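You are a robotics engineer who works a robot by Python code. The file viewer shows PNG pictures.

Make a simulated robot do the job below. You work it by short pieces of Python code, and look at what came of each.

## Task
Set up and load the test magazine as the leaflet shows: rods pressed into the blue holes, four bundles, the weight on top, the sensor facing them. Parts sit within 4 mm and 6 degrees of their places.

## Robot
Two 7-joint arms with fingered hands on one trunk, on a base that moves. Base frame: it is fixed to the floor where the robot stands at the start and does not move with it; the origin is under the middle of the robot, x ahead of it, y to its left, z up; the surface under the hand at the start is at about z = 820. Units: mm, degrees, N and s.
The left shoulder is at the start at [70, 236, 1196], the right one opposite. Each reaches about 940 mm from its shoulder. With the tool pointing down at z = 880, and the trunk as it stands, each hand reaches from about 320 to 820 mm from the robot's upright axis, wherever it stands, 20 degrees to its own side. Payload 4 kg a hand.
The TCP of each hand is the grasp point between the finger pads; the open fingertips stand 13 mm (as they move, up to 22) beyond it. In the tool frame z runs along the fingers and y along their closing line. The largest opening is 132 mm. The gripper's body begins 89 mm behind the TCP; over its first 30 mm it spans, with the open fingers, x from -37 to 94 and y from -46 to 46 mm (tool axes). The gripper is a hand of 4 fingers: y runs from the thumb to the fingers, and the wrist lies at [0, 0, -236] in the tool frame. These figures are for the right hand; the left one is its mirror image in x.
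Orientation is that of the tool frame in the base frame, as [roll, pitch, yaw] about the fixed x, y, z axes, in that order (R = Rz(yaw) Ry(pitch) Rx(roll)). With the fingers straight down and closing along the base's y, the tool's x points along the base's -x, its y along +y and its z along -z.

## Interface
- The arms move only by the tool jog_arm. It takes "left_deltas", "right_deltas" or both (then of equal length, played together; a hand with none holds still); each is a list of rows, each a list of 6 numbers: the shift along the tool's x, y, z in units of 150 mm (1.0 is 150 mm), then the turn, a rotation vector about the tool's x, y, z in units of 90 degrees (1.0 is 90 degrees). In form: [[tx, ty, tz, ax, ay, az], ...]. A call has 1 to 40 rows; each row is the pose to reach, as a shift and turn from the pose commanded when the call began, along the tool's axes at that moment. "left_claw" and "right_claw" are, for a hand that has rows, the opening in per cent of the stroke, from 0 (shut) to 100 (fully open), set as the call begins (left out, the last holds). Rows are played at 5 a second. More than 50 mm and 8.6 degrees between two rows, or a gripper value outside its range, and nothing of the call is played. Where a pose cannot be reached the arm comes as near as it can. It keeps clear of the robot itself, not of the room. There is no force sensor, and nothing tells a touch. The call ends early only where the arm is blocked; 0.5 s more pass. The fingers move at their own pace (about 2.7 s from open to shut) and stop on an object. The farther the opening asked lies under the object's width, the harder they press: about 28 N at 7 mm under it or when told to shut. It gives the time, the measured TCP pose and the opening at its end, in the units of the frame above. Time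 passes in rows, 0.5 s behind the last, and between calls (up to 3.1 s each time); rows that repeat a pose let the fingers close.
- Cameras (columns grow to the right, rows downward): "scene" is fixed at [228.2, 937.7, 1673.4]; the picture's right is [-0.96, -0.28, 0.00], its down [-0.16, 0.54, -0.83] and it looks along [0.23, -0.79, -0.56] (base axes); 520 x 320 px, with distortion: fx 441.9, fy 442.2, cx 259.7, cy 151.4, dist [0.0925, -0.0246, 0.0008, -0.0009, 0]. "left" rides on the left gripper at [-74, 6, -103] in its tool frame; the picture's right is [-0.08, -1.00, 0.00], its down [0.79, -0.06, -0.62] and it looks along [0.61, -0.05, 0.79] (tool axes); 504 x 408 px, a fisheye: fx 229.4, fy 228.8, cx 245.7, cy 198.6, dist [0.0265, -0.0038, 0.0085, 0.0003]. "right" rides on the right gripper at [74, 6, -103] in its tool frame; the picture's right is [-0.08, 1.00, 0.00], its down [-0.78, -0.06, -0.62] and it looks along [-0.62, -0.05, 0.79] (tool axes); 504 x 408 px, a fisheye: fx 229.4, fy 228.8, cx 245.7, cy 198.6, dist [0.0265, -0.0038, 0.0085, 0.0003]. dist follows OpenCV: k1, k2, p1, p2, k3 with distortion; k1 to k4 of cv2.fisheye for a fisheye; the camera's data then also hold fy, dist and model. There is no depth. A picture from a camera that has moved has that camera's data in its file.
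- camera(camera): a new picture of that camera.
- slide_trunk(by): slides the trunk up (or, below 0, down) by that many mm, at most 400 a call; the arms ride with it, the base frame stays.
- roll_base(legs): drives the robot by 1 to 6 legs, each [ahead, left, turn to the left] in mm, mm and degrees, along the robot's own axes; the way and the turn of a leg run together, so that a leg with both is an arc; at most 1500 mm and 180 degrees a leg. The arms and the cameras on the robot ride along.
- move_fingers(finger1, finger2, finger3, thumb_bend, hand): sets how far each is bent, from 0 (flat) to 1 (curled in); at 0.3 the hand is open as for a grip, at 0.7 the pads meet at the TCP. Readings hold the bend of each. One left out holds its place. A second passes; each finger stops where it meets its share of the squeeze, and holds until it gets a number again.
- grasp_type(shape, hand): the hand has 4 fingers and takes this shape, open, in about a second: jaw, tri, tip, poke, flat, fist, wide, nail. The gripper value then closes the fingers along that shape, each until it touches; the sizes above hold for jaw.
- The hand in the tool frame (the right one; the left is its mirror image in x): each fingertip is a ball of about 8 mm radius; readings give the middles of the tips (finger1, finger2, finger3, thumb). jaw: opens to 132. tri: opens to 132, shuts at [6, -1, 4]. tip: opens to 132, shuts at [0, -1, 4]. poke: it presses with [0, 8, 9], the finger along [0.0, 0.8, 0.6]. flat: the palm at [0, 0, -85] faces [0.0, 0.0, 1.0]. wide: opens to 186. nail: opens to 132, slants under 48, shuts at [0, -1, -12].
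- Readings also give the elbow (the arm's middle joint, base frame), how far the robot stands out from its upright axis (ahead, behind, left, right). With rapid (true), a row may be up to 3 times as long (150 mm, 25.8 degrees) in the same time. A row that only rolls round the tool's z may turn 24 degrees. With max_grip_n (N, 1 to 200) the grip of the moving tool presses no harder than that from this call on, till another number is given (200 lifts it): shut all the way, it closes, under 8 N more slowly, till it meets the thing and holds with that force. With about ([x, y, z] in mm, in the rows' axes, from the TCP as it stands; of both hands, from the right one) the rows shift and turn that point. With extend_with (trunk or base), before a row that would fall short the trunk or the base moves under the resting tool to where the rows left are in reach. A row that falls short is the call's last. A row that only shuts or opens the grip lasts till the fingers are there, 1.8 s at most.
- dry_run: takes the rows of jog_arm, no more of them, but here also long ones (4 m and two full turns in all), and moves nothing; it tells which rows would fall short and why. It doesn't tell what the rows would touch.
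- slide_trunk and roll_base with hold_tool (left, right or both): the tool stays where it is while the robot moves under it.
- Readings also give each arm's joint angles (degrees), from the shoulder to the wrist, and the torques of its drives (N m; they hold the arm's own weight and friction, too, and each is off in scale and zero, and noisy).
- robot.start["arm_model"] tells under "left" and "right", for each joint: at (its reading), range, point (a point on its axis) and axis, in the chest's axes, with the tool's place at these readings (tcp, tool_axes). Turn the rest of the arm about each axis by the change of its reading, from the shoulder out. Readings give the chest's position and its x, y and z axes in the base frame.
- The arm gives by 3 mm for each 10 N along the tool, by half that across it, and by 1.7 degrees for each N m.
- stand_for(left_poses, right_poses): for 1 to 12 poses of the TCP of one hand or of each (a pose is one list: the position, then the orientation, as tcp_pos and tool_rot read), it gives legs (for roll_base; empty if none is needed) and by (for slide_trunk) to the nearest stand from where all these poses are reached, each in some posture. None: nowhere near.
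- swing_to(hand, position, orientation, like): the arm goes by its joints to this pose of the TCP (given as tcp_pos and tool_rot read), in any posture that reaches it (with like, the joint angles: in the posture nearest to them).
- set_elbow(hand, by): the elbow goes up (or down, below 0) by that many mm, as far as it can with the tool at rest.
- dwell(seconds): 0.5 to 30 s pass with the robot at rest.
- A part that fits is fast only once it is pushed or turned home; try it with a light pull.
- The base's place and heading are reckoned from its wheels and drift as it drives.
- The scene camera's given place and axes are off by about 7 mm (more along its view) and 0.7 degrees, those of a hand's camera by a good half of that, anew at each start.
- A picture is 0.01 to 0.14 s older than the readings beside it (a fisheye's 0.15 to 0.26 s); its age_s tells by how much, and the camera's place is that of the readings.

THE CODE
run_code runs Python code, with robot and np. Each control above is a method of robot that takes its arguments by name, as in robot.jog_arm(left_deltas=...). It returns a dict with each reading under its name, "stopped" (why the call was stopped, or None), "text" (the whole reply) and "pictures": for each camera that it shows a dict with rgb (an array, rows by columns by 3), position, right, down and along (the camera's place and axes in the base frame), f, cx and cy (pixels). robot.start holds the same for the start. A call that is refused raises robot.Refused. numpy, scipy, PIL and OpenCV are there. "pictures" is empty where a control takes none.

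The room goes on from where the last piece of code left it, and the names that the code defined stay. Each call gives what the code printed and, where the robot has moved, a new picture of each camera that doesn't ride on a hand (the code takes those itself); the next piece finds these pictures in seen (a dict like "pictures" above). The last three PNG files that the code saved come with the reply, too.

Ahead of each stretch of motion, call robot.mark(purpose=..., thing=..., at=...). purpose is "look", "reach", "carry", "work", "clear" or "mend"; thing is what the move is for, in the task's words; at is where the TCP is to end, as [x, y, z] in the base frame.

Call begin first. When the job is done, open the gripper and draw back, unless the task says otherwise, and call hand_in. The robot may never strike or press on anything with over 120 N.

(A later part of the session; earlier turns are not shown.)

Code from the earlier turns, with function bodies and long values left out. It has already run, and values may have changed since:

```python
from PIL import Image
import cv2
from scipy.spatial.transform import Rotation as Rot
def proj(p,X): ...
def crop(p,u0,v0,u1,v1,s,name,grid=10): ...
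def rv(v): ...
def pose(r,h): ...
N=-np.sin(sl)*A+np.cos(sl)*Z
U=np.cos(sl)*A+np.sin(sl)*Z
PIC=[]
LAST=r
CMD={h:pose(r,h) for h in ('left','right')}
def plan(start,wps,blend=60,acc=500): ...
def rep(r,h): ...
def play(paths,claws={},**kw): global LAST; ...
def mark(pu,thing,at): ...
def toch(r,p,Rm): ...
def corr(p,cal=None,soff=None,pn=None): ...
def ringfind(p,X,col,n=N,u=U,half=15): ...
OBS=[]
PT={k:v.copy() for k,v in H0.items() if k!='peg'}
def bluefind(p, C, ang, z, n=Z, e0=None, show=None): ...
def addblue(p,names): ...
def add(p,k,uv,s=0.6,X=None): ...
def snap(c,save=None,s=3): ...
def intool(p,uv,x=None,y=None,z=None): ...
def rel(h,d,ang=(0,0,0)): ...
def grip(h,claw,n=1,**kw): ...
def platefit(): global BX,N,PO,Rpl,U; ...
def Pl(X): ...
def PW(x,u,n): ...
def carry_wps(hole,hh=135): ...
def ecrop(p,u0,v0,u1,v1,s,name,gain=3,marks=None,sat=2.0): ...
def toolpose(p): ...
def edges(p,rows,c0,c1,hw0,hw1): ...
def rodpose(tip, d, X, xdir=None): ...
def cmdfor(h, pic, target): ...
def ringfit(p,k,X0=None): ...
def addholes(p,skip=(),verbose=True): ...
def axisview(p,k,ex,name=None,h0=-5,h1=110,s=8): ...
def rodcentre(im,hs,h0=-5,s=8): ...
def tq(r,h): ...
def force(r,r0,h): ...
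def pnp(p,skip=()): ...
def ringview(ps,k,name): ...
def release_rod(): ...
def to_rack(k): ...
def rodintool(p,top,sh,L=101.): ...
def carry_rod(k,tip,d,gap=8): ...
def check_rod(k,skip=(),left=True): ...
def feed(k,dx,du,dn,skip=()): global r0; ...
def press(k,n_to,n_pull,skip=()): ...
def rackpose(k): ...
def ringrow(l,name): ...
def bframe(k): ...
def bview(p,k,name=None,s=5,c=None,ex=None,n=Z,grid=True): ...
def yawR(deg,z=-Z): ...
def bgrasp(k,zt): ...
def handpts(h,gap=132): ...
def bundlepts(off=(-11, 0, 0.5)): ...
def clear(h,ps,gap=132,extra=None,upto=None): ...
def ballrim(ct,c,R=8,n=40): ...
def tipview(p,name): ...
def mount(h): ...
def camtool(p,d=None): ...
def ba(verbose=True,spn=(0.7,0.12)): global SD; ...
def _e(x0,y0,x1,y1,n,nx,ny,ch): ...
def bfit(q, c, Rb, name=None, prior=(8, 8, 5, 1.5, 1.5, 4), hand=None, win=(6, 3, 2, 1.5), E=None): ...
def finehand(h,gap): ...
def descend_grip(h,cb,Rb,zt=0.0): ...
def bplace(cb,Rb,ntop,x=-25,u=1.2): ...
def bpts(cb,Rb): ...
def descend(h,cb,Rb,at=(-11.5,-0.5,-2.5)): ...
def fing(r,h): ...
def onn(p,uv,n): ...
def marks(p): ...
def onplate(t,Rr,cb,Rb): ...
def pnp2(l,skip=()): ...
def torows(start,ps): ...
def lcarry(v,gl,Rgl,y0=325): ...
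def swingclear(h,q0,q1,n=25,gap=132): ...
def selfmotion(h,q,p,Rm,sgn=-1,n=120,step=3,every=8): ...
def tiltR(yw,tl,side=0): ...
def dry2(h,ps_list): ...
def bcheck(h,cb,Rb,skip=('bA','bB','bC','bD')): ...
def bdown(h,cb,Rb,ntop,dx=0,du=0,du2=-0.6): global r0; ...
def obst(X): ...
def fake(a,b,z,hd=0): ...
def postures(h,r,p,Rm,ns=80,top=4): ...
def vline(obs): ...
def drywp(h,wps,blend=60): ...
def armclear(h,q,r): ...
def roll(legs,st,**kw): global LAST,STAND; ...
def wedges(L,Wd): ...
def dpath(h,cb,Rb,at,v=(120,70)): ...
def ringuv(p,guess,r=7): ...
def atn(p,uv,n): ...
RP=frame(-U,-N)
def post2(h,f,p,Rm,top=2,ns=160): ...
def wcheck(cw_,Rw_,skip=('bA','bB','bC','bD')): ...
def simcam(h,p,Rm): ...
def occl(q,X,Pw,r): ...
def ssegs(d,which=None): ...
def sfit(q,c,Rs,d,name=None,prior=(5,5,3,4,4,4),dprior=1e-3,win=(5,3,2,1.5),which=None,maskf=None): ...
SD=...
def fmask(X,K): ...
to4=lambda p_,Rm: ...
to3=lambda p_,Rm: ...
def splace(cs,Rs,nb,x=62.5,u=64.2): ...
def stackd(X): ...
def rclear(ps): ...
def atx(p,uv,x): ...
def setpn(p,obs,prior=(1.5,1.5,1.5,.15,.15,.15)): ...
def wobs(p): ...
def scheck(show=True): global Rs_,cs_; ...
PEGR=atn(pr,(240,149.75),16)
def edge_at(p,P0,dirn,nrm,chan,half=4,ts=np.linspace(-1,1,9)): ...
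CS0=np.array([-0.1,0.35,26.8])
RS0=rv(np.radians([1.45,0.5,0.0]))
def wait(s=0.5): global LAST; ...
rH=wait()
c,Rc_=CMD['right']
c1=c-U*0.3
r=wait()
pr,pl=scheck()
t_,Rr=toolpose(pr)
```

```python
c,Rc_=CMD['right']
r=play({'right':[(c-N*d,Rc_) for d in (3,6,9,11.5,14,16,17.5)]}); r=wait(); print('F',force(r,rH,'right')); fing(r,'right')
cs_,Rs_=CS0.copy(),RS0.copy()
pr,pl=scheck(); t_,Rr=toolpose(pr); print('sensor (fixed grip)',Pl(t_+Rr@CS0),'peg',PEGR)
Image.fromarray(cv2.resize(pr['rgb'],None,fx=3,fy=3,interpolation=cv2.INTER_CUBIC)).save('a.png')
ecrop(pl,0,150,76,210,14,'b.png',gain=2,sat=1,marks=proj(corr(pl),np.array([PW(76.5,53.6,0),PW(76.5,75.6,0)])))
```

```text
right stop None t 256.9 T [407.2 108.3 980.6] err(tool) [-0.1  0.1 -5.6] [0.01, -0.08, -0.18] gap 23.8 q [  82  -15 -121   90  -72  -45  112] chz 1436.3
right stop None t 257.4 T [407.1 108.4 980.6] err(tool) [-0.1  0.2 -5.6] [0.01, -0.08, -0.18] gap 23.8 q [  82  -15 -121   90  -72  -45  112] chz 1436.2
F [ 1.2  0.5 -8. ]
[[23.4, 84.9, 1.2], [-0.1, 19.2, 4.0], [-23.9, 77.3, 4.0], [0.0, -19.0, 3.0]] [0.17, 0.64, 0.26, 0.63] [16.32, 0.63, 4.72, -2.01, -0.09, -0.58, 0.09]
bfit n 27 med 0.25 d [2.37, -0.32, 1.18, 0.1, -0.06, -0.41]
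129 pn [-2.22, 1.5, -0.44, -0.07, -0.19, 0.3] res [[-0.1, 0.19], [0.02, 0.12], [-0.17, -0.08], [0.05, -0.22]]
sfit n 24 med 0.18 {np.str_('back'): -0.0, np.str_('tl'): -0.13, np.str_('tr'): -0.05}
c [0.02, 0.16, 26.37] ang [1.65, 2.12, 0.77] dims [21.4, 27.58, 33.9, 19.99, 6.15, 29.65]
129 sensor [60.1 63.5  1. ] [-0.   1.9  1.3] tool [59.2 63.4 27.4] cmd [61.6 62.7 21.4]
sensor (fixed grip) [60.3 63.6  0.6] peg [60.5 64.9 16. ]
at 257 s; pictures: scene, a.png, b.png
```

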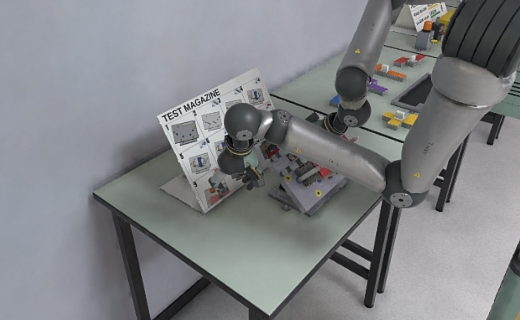

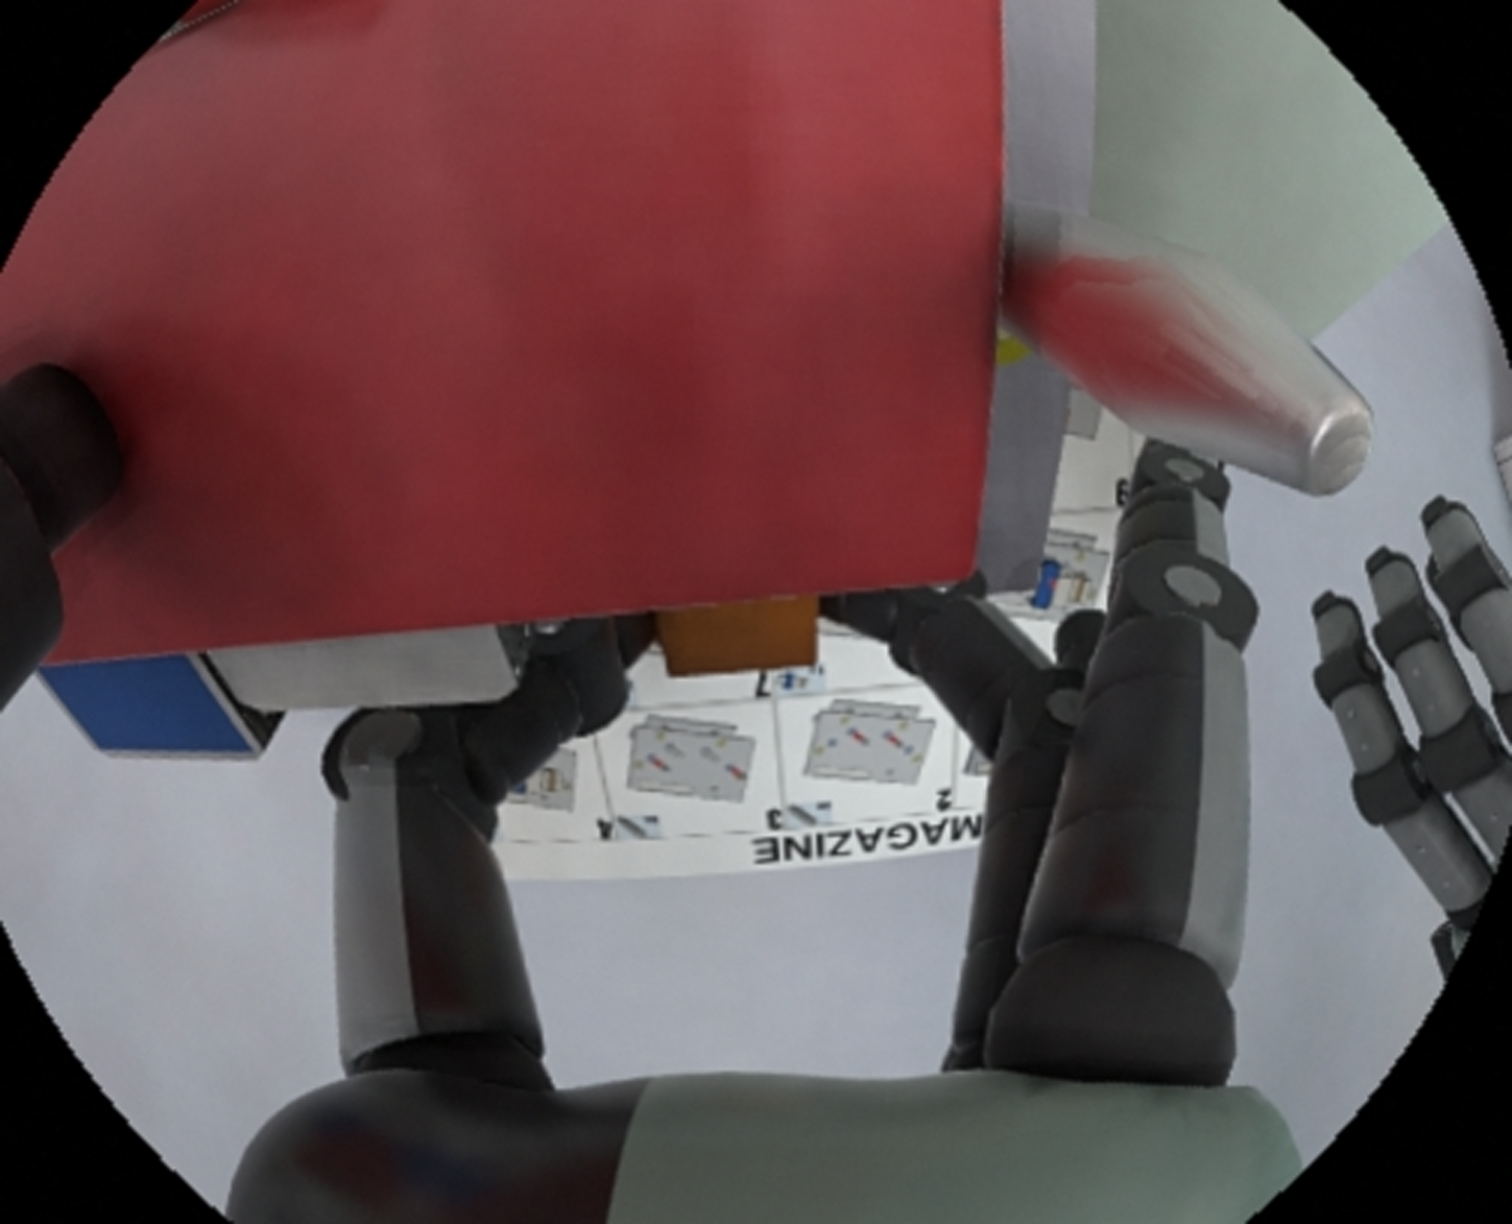

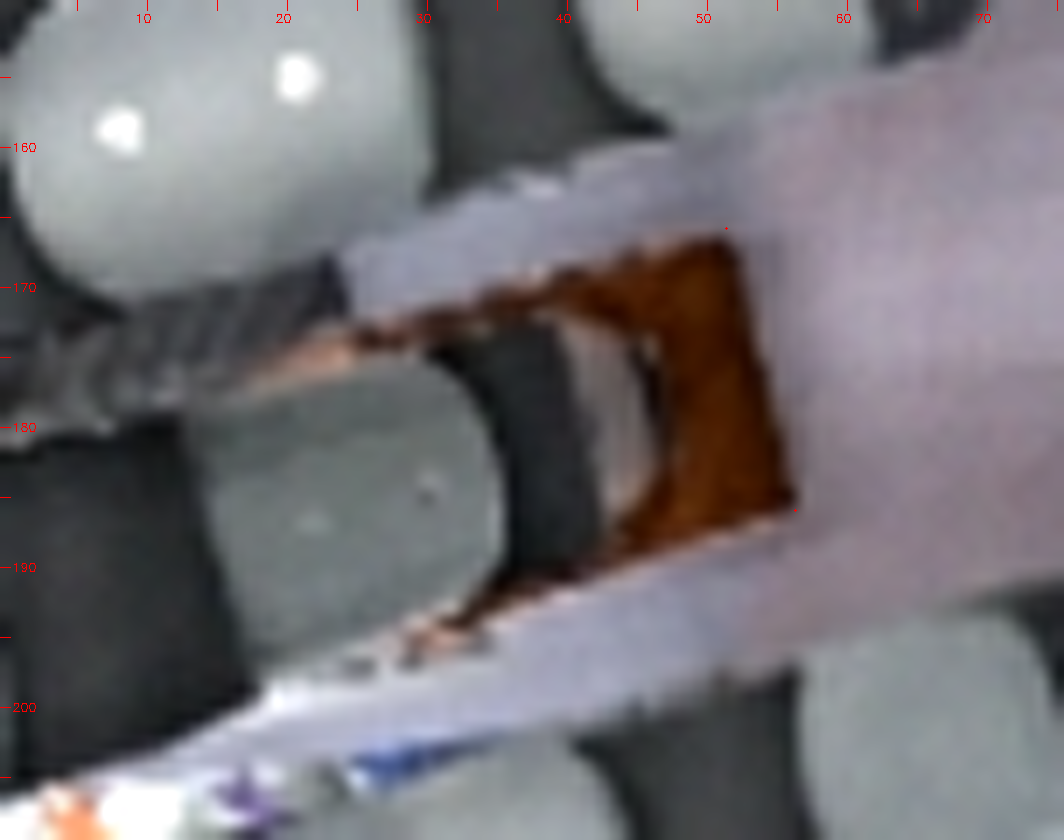

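```python
c,Rc_=CMD['right']; cHome=c+N*6.6
r=play({'right':[(c+N*d,Rc_) for d in (4,7,9.2)]}); r=wait(); print('F',force(r,rH,'right')); fing(r,'right')
cs_,Rs_=CS0.copy(),RS0.copy()
pr,pl=scheck(False); t_,Rr=toolpose(pr); print('sensor (fixed grip)',Pl(t_+Rr@CS0))
ecrop(pl,0,150,76,210,14,'b.png',gain=2,sat=1,marks=proj(corr(pl),np.array([PW(76.5,53.6,0),PW(76.5,75.6,0)])))
```

```text
right stop None t 258.4 T [404.4 108.9 983.3] err(tool) [ 0.3  0.5 -0.2] [0.17, -0.08, -0.1] gap 23.7 q [  83  -15 -121   91  -74  -46  113] chz 1436.7
right stop None t 258.9 T [404.3 108.9 983.4] err(tool) [ 0.3  0.6 -0.4] [0.17, -0.08, -0.1] gap 23.7 q [  83  -15 -121   91  -74  -46  113] chz 1436.8
F [0.9 1.1 4.2]
[[23.0, 86.2, 0.7], [-0.1, 19.2, 4.0], [-23.9, 77.3, 4.0], [0.0, -19.0, 3.0]] [0.17, 0.64, 0.26, 0.63] [16.98, -2.58, 7.13, 0.17, -0.47, -0.8, 0.1]
bfit n 26 med 0.29 d [1.16, -2.9, 0.61, -0.01, -0.18, -0.23]
131 pn [-0.86, 2.99, 1.39, -0.03, -0.06, 0.21] res [[-0.1, 0.22], [0.05, 0.03], [-0.03, -0.18], [0.01, -0.06]]
sfit n 27 med 0.12 {np.str_('back'): 0.01, np.str_('tl'): 0.01, np.str_('tr'): -0.01}
c [0.4, 0.66, 26.64] ang [-0.0, 1.75, -0.27] dims [21.4, 27.58, 33.9, 19.99, 6.15, 29.65]
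131 sensor [60.7 64.1  3.7] [-1.7  1.4  0.2] tool [59.3 64.3 30.4] cmd [61.6 62.7 30.6]
sensor (fixed grip) [60.4 64.6  3.6]
at 259 s; pictures: scene, b.png
```

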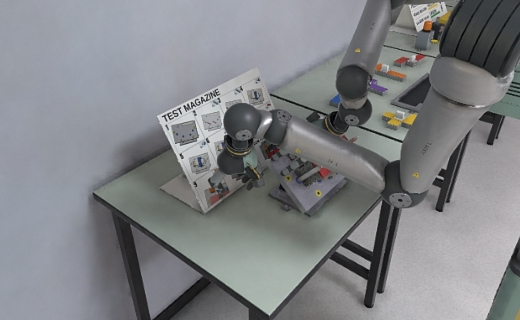

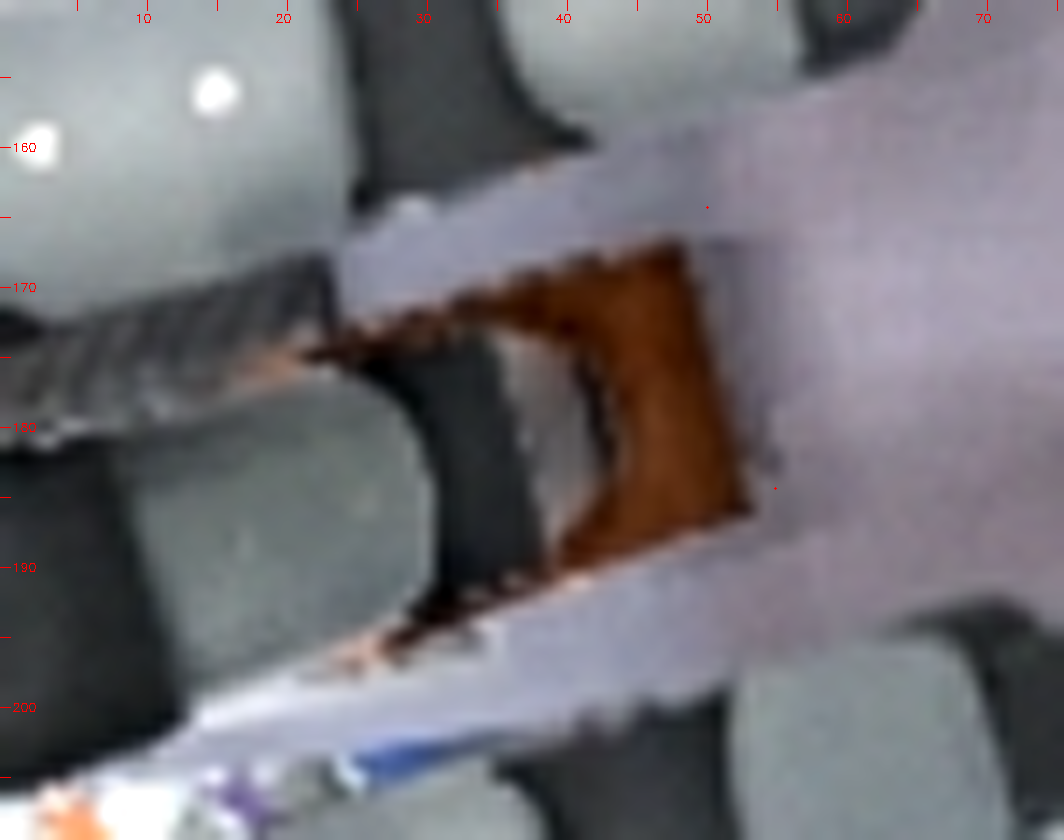

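```python
p118=PIC[118]
print('pressed',atx(p118,(52,166.6),76.5),atx(p118,(56.6,185.5),76.5),'pulled',atx(p118,(48.5,166.8),76.5),atx(p118,(53.5,186.2),76.5),'ring',atn(p118,(64.8,126.1),0),Pl(PT['yA']))
c,Rc_=CMD['right']
r=play({'right':[(c-N*d,Rc_) for d in (3,6,9,11.5,13.5,15)]}); r=wait(); print('F',force(r,rH,'right')); fing(r,'right')
cs_,Rs_=CS0.copy(),RS0.copy()
pr,pl=scheck(False); t_,Rr=toolpose(pr); print('sensor (fixed grip)',Pl(t_+Rr@CS0))
ecrop(pl,0,150,76,210,14,'b.png',gain=2,sat=1,marks=proj(corr(p118),np.array([PW(76.5,53.6,0),PW(76.5,75.6,0)])))
crop(pr,120,130,360,280,5,'a.png')
```

```text
pressed [76.5 54.9 -1.3] [76.5 75.6 -1.3] pulled [76.5 54.2  3.1] [76.5 75.2  2.8] ring [118.3  21.8  -0. ] [117.8  21.9  -0.1]
right stop None t 260.5 T [408.1 108.5 979.5] err(tool) [ -0.1   0.4 -10. ] [0.01, -0.08, -0.18] gap 24.7 q [  82  -14 -120   90  -73  -46  110] chz 1432.9
right stop None t 261.0 T [408.1 108.5 979.5] err(tool) [ -0.1   0.4 -10. ] [0.01, -0.08, -0.18] gap 25.4 q [  82  -14 -120   90  -73  -46  110] chz 1432.9
F [  3.6   0.1 -18.9]
[[23.0, 86.2, 0.7], [-0.1, 19.2, 4.0], [-23.9, 77.3, 4.0], [0.3, -19.7, 1.9]] [0.17, 0.64, 0.26, 0.63] [15.62, 2.45, 3.47, -3.84, 0.64, -0.76, 0.08]
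bfit n 24 med 0.14 d [2.41, -1.5, 0.39, 0.02, -0.06, -0.35]
133 pn [-2.18, 1.91, 0.88, -0.04, -0.16, 0.26] res [[-0.12, 0.15], [0.04, 0.12], [-0.1, -0.12], [0.0, -0.15]]
sfit n 24 med 0.14 {np.str_('back'): -0.0, np.str_('tl'): -0.12, np.str_('tr'): -0.05}
c [0.28, 0.56, 24.77] ang [1.04, 1.63, -0.2] dims [21.4, 27.58, 33.9, 19.99, 6.15, 29.65]
133 sensor [60.8 63.9  0.9] [-0.8  1.3  0.2] tool [59.4 64.  25.6] cmd [61.6 62.7 15.6]
sensor (fixed grip) [60.6 64.3 -1.2]
at 261 s; pictures: scene, b.png, a.png
```

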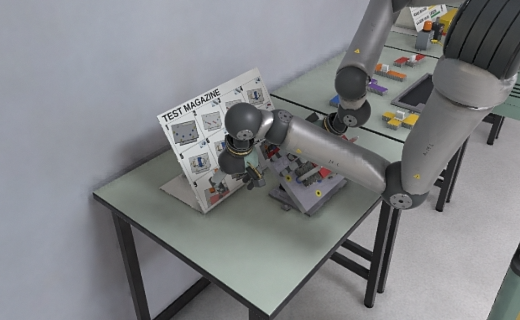

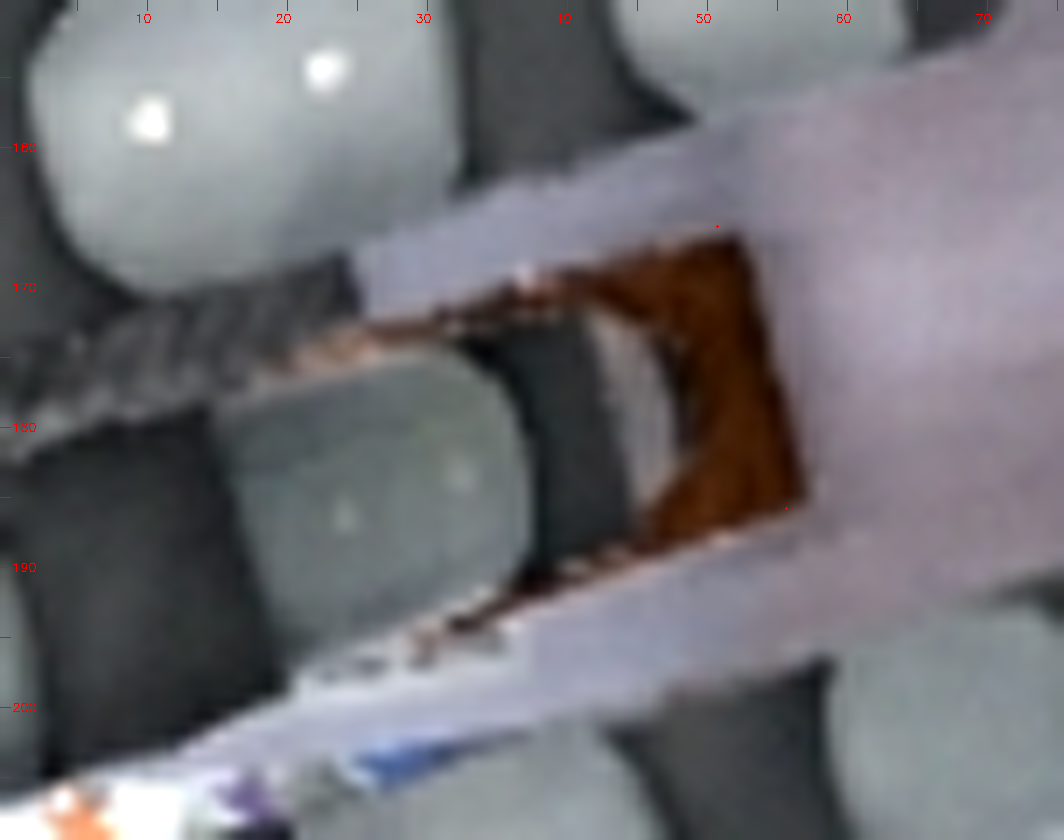

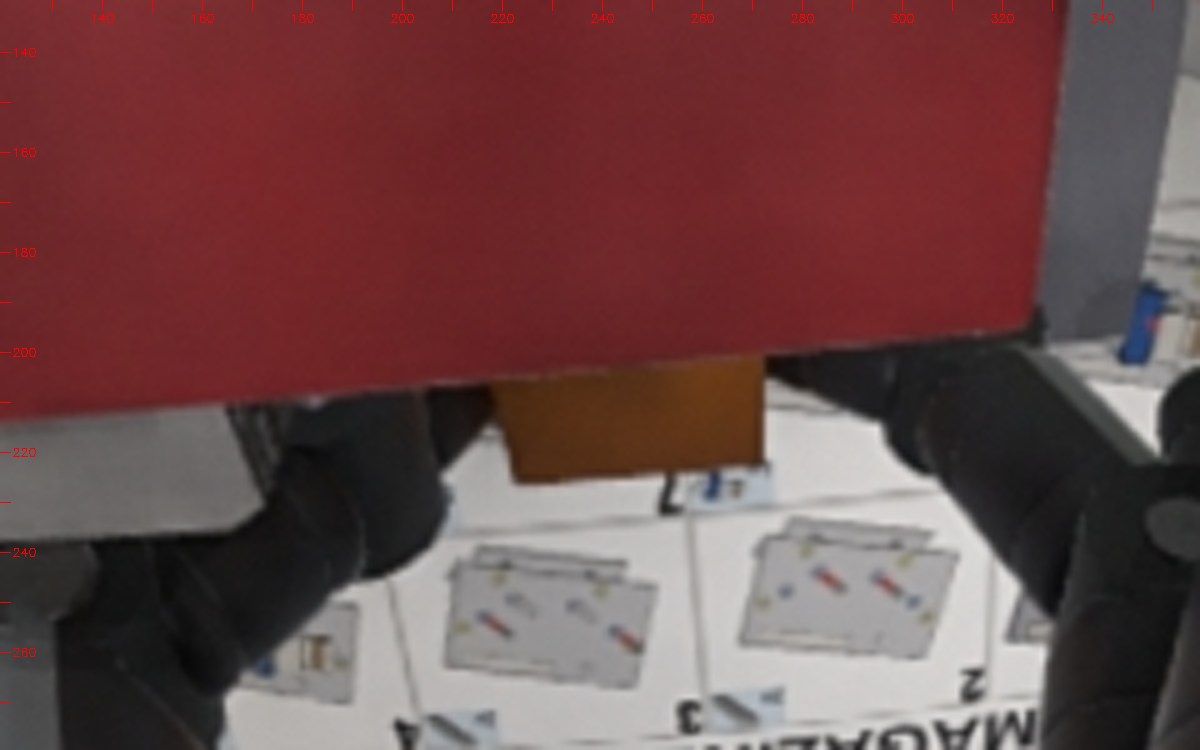

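```python
for i,p_ in enumerate(PIC[:44]):
    if p_['cam']=='right' and p_.get('cmd') is not None and p_['stand']==1:
        t_,Rr=toolpose(p_); a_=Pl(t_)
        if a_[2]<140 and abs(a_[0])<120 and abs(a_[1])<60: print(i,round(p_['r']['clock'],1),'pic',a_,'cmd',Pl(p_['cmd'][0]),'read',Pl(pose(p_['r'],'right')[0]),p_['r']['right_joint torques'][:4])
ring=ringfit(pl,'yA'); print(ring)
for i in (118,130,132,134):
    print(i,ringfit(PIC[i],'yA'))
ims=[]
for i in (130,134):
    ecrop(PIC[i],40,158,66,192,24,'t.png',gain=3,sat=1); ims.append(np.array(Image.open('t.png')))
Image.fromarray(np.hstack(ims)).save('a.png')
```

```text
8 23.2 pic [-54.6 -32.2 136.1] cmd [-54.8 -31.9 135.2] read [-55.2 -30.8 133.3] [9.47, -2.51, 4.01, 7.0]
9 23.2 pic [-54.7 -31.8 135.3] cmd [-54.8 -31.9 135.2] read [-55.2 -30.8 133.3] [9.47, -2.51, 4.01, 7.0]
10 24.5 pic [-53.7 -35.8 100.9] cmd [-53.9 -35.8  99.3] read [-54.2 -35.8  98.6] [10.03, -2.16, 5.36, 6.64]
12 25.6 pic [-54.6 -36.4  91.4] cmd [-54.5 -35.8  90.8] read [-54.6 -36.2  92.4] [10.7, -1.6, 5.31, 6.28]
13 27.6 pic [-54.3 -36.8  77.3] cmd [-54.5 -35.6  73.3] read [-53.3 -36.6  78. ] [11.83, -0.66, 5.85, 2.68]
14 28.7 pic [-53.5 -36.9  76.7] cmd [-54.5 -35.6  68.3] read [-53.4 -37.1  77.3] [13.04, 0.65, 5.62, 0.13]
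15 30.2 pic [-55.  -35.5  78.1] cmd [-54.5 -35.7  81.8] read [-54.3 -35.5  79.4] [10.63, -3.67, 5.29, 8.01]
18 41.0 pic [ 30.6 -35.  103.3] cmd [ 30.2 -34.9 100.7] read [ 29.5 -35.7 100.6] [10.82, -6.29, 5.94, 6.45]
20 42.2 pic [ 30.1 -33.9  87.9] cmd [ 29.9 -33.7  87.7] read [ 30.1 -33.4  88.2] [11.52, -4.83, 5.9, 5.66]
21 44.4 pic [ 30.6 -34.5  74.8] cmd [ 29.9 -33.6  68.2] read [ 31.  -34.7  76.5] [12.43, -1.6, 5.92, 1.01]
22 45.8 pic [ 29.7 -32.9  76.4] cmd [ 29.9 -33.6  80.4] read [ 30.5 -32.4  76.8] [11.4, -8.22, 5.93, 7.72]
24 59.3 pic [ 92.2   0.6 100.6] cmd [ 92.2   0.3 100.8] read [ 92.9   0.5 100.6] [11.93, -8.08, 6.87, 6.44]
26 60.4 pic [90.7 -0.9 89.2] cmd [91.1 -1.3 88.3] read [91.6 -0.3 89.1] [12.26, -8.52, 6.24, 6.02]
27 62.8 pic [92.2 -2.4 73.9] cmd [91.1 -1.2 66. ] read [93.  -3.5 75.4] [13.2, -0.36, 6.27, -0.26]
28 64.1 pic [91.  -1.1 75.2] cmd [91.1 -1.2 78.3] read [90.7 -0.5 75.1] [12.52, -7.84, 7.07, 6.72]
30 76.2 pic [-93.9   0.5 102.6] cmd [-93.   -0.6  98.7] read [-93.2  -0.7 100.2] [10.43, 0.43, 5.48, 6.47]
32 76.2 pic [-93.9   0.5 102.6] cmd [-93.   -0.6  98.7] read [-93.2  -0.7 100.2] [10.43, 0.43, 5.48, 6.47]
34 77.3 pic [-92.3  -0.7  90.2] cmd [-92.4  -0.6  85.2] read [-92.9  -1.2  91.5] [12.26, 1.05, 5.47, 2.92]
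35 79.0 pic [-93.7  -1.4  90.4] cmd [-93.9  -0.6  85.2] read [-93.   -1.7  91.3] [12.3, 1.28, 5.68, 2.61]
36 79.0 pic [-93.7  -1.4  90.4] cmd [-93.9  -0.6  85.2] read [-93.   -1.7  91.3] [12.3, 1.28, 5.68, 2.61]
38 81.0 pic [-94.    1.2  93.2] cmd [-94.2   1.4  93.2] read [-94.9   2.   94. ] [11.64, 0.68, 5.53, 6.35]
40 82.7 pic [-93.4   2.1  86.3] cmd [-94.4   2.7  85.2] read [-94.4   1.5  86.3] [11.62, 1.15, 5.59, 4.94]
41 84.6 pic [-93.9   0.3  74.2] cmd [-93.6   1.7  68.2] read [-93.6   0.1  74.7] [13.18, 1.64, 5.8, 1.24]
42 85.9 pic [-94.3   2.1  76.1] cmd [-93.6   1.7  80.5] read [-94.6   1.4  77.1] [12.22, -2.79, 5.53, 8.75]
(array([ 66.7, 126.4]), np.float64(9.586816583538399), np.int64(72), np.float64(0.23140054287582412))
118 (array([ 64.7, 126.2]), np.float64(9.474524973848094), np.int64(72), np.float64(0.21899229599374515))
130 (array([ 65.7, 126.6]), np.float64(9.474883287357754), np.int64(72), np.float64(0.22047197863282442))
132 (array([ 64.7, 126. ]), np.float64(9.473770069682754), np.int64(70), np.float64(0.19363085578525574))
134 (array([ 66.7, 126.4]), np.float64(9.586816583538399), np.int64(72), np.float64(0.23140054287582412))
at 261 s; pictures: t.png, a.png
```

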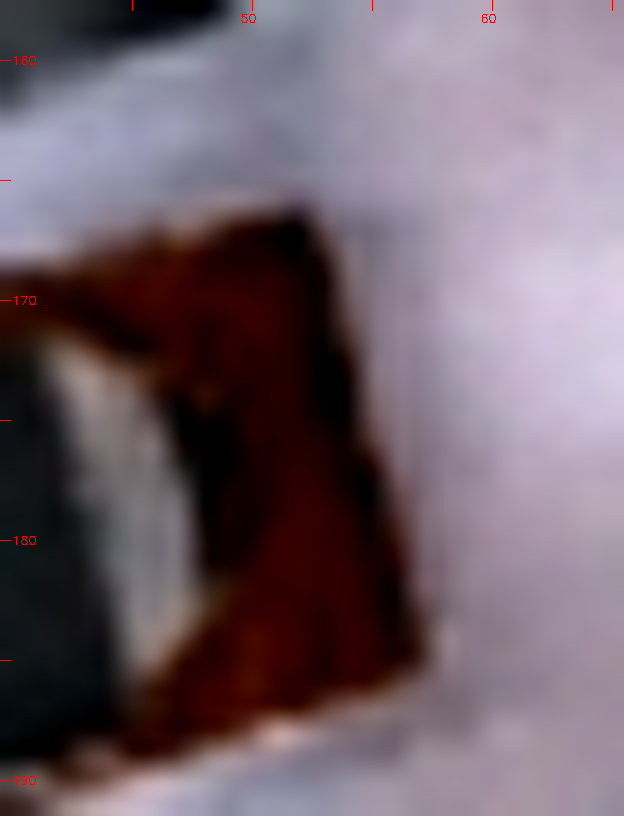

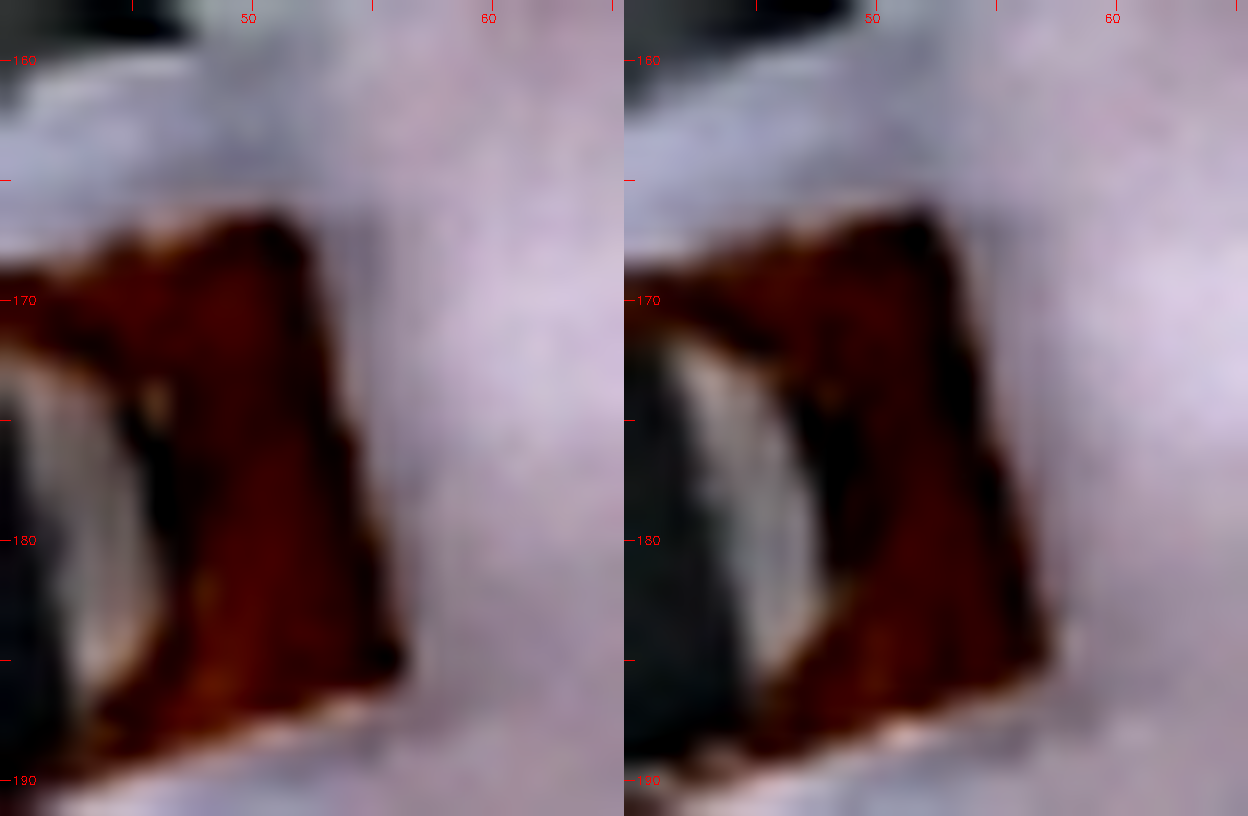

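```python
c,Rc_=CMD['right']; cPress=c.copy()
r=play({'right':[(c+N*d,Rc_) for d in (4,8,11,13)]}); r=wait(); print('F',force(r,rH,'right')); fing(r,'right')
cs_,Rs_=CS0-np.array([0,0,1.5]),RS0.copy()
pr,pl=scheck(False); print(ringfit(pl,'yA'))
ecrop(pl,0,150,76,210,14,'b.png',gain=2,sat=1,marks=proj(corr(p118),np.array([PW(76.5,53.6,0),PW(76.5,75.6,0)])))
```

```text
right stop None t 261.9 T [406.4 108.5 980.2] err(tool) [0.7 0.1 1.4] [0.11, 0.02, -0.18] gap 24.1 q [  82  -14 -120   91  -75  -47  112] chz 1433.1
right stop None t 262.4 T [406.2 108.3 980.6] err(tool) [ 0.6 -0.1  1. ] [0.11, 0.02, -0.18] gap 24.0 q [  82  -14 -120   91  -75  -47  112] chz 1433.3
F [0.7 1.9 4.9]
[[22.5, 86.2, -0.6], [-0.3, 18.6, 5.4], [-23.9, 77.3, 4.0], [0.3, -19.7, 1.9]] [0.17, 0.63, 0.26, 0.63] [17.44, -2.24, 7.48, 0.01, -0.62, -0.95, 0.09]
bfit n 27 med 0.27 d [0.99, -1.31, -0.37, 0.11, -0.05, -0.45]
135 pn [-0.81, 1.23, 1.36, -0.07, -0.19, 0.33] res [[-0.11, 0.17], [0.03, 0.17], [-0.17, -0.09], [0.06, -0.24]]
sfit n 27 med 0.18 {np.str_('back'): -0.0, np.str_('tl'): 0.03, np.str_('tr'): 0.03}
c [-0.02, 0.17, 27.0] ang [2.68, 1.87, 0.28] dims [21.4, 27.58, 33.9, 19.99, 6.15, 29.65]
135 sensor [59.8 64.2  1.5] [1.  1.6 0.9] tool [58.8 64.  28.5] cmd [61.6 62.7 28.6]
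(array([ 64.8, 125.9]), np.float64(9.418100319185903), np.int64(68), np.float64(0.2752219406010772))
at 262 s; pictures: scene, b.png
```

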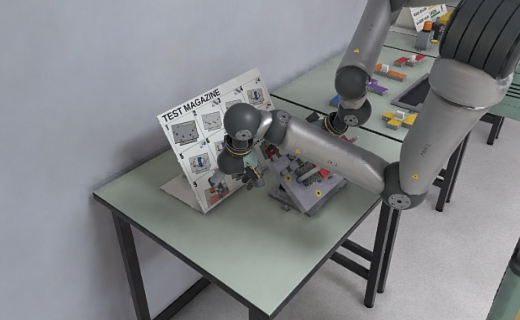

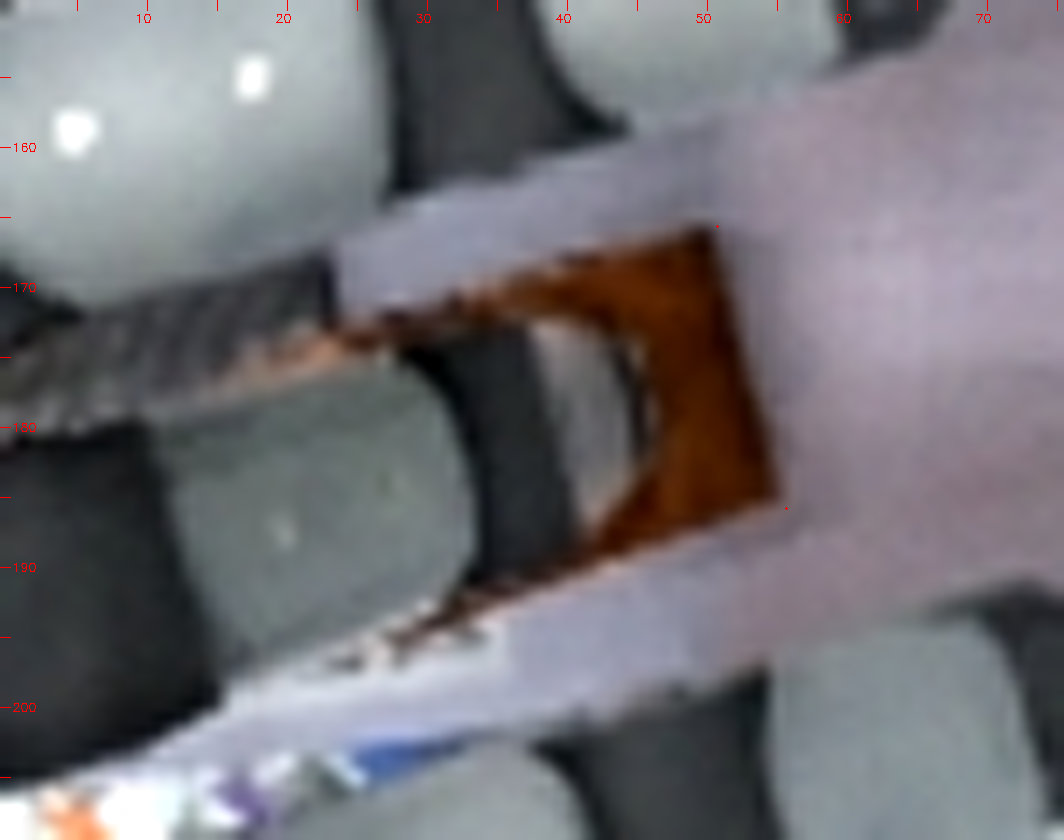

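```python
c,Rc_=CMD['right']; cNeutral=c-N*0.8
r=play({'right':[(c+N*d,Rc_) for d in (1.2,2.2)]}); r=wait(); print('F',force(r,rH,'right')); fing(r,'right')
cs_,Rs_=CS0.copy(),RS0.copy()
pr,pl=scheck(False); print(ringfit(pl,'yA'))
ecrop(pl,0,150,76,210,14,'b.png',gain=2,sat=1,marks=proj(corr(p118),np.array([PW(76.5,53.6,0),PW(76.5,75.6,0)])))
```

```text
right stop None t 263.2 T [404.1 108.6 983.5] err(tool) [ 0.4  0.3 -0.4] [0.21, -0.08, -0.18] gap 24.1 q [  82  -14 -119   91  -75  -47  113] chz 1433.3
right stop None t 263.7 T [404.1 108.6 983.4] err(tool) [ 0.4  0.3 -0.3] [0.21, -0.08, -0.18] gap 24.1 q [  82  -14 -119   91  -75  -47  113] chz 1433.3
F [1.1 0.6 3.5]
[[22.5, 86.2, -0.6], [-0.3, 18.6, 5.4], [-23.9, 77.3, 4.0], [0.3, -19.7, 1.9]] [0.16, 0.63, 0.26, 0.63] [16.59, -2.49, 7.06, 0.26, -0.38, -0.81, 0.08]
bfit n 26 med 0.16 d [1.85, -1.57, -0.87, 0.03, -0.21, -0.23]
137 pn [-1.7, 1.11, 1.73, -0.04, -0.05, 0.22] res [[-0.09, 0.25], [0.02, -0.01], [-0.05, -0.17], [0.07, -0.07]]
sfit n 27 med 0.17 {np.str_('back'): 0.0, np.str_('tl'): -0.02, np.str_('tr'): -0.01}
c [0.48, 0.46, 27.02] ang [2.19, 3.64, 0.16] dims [21.4, 27.58, 33.9, 19.99, 6.15, 29.65]
137 sensor [60.8 64.1  3.6] [0.6 3.3 0.7] tool [59.5 64.4 30.6] cmd [61.6 62.7 30.8]
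(array([ 64.8, 126. ]), np.float64(9.416227347154038), np.int64(72), np.float64(0.24694985051812424))
at 264 s; pictures: scene, b.png
```

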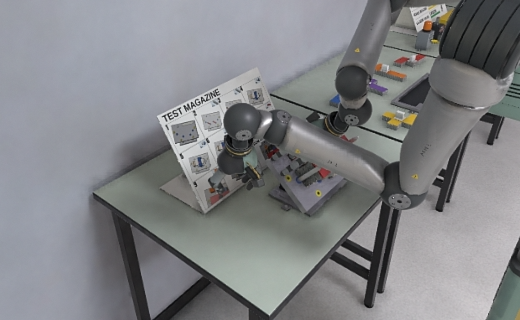

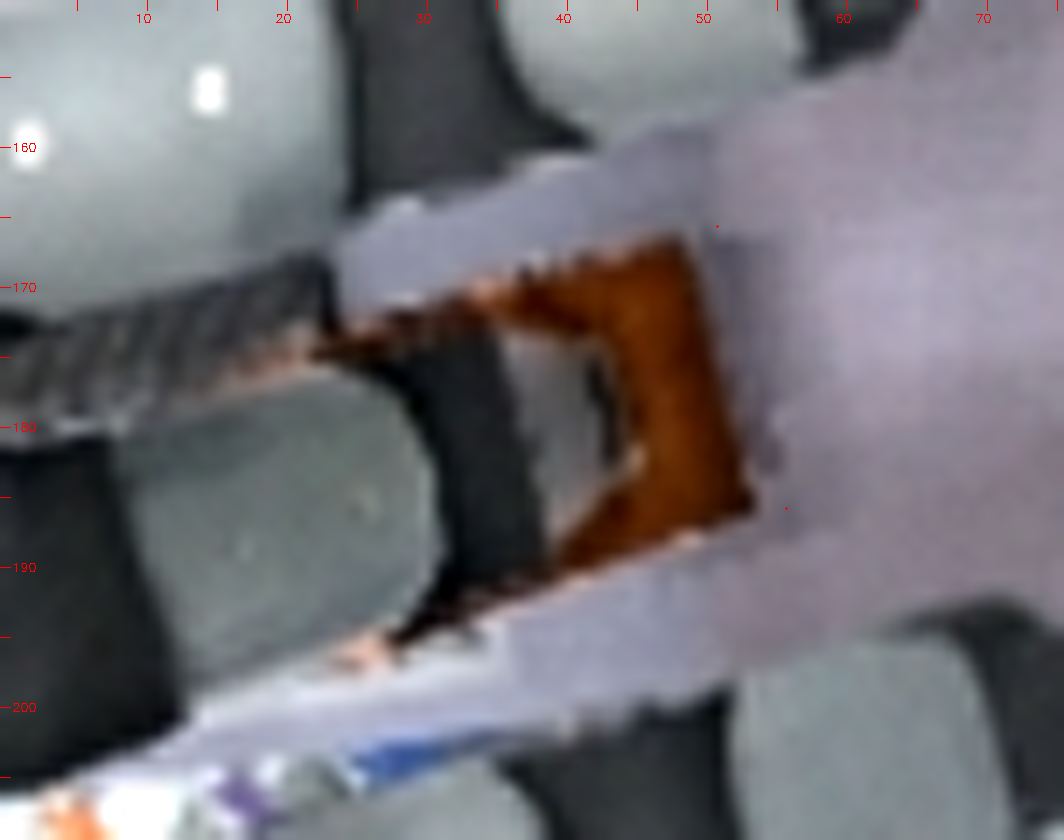

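```python
c,Rc_=CMD['right']; cS=c-N*4.6
r=play({'right':[(c-N*2.5,Rc_),(cS,Rc_)]})
mark('clear','sensor',cS+N*52)
ps=[(cS,Rc_),(cS+N*0.5,Rc_),(cS+N*1,Rc_),(cS+N*1.5,Rc_)]; ps+=plan(ps[-1],[(cS+N*52,Rc_,80)]); print(dry2('right',ps))
r=play({'right':ps+[ps[-1]]},{'right':32}); fing(r,'right')
```

```text
right stop None t 264.2 T [407.  109.  980.9] err(tool) [-0.2  0.7 -1.1] [0.24, -0.08, -0.03] gap 24.1 q [  81  -14 -120   90  -74  -47  112] chz 1434.0
every row is in reach
right stop None t 267.4 T [ 373.8  109.3 1020.5] err(tool) [-0.2  0.8 -0.8] [0.17, -0.18, -0.11] gap 43.7 q [  88  -18 -119   99  -82  -41  125] chz 1435.5
[[23.1, 103.7, -12.8], [-1.0, 29.1, 4.9], [-22.9, 103.2, -10.9], [-0.3, -31.3, 2.9]] [0.01, 0.57, 0.01, 0.57] [15.85, -1.53, 7.09, -0.16, -0.68, -0.5, 0.07]
at 267 s; pictures: scene
```

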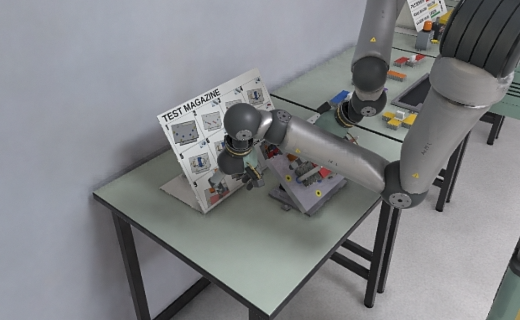

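```python
pr=snap('right','a.png'); pl=snap('left'); addholes(pr,('bA','bB','bC','bD')); ob=[(PT[o[1]],o[2],0.3) for o in OBS if o[0]==pr['id']]
setpn(pr,ob,prior=(2,2,2,.15,.15,.15)); setpn(pr,wobs(pr)+ob,prior=(2,2,2,.2,.2,.2))
cF,RF,_=sfit(corr(pr),PW(60.5,64.6,0),RP,SD,'c.png',prior=(3,3,1,2,2,3),win=(3,2,1.5)); print('sensor',Pl(cF),np.degrees(Rot.from_matrix(RP.T@RF).as_rotvec()),'peg',PEGR)
ecrop(pl,0,100,100,215,9,'b.png',gain=1.6,sat=1,marks=proj(corr(p118),np.array([PW(76.5,53.6,0),PW(76.5,75.6,0),PW(76.5,53.6,34),PW(76.5,75.6,34)])))
```

```text
139 right ['yA r9.4 n48 e0.04']
139 pn [0.86, 3.27, 1.58, -0.06, 0.01, 0.02] res [[0.01, 0.07]]
bfit n 48 med 0.14 d [0.95, 0.19, 0.06, -0.01, -0.31, -0.3]
139 pn [-0.46, 3.83, 1.33, 0.03, 0.15, 0.31] res [[-0.4, 0.31], [-0.15, 0.4], [-0.26, -0.16], [0.13, -0.17], [0.36, -0.17]]
sfit n 81 med 0.21 {np.str_('back'): 0.71, np.str_('tl'): -0.25, np.str_('tr'): -0.12, np.str_('fl'): -0.03, np.str_('fr'): -0.39, np.str_('pl'): 0.02, np.str_('pr'): -0.12, np.str_('pt'): 0.48, np.str_('pb'): -0.13}
c [430.32, -70.85, 959.95] ang [29.56, 140.59, -9.44] dims [21.4, 27.58, 33.9, 19.99, 6.15, 29.65]
sensor [60.5 63.  -0. ] [0.  3.2 0.2] peg [60.5 64.9 16. ]
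at 267 s; pictures: a.png, c.png, b.png
```

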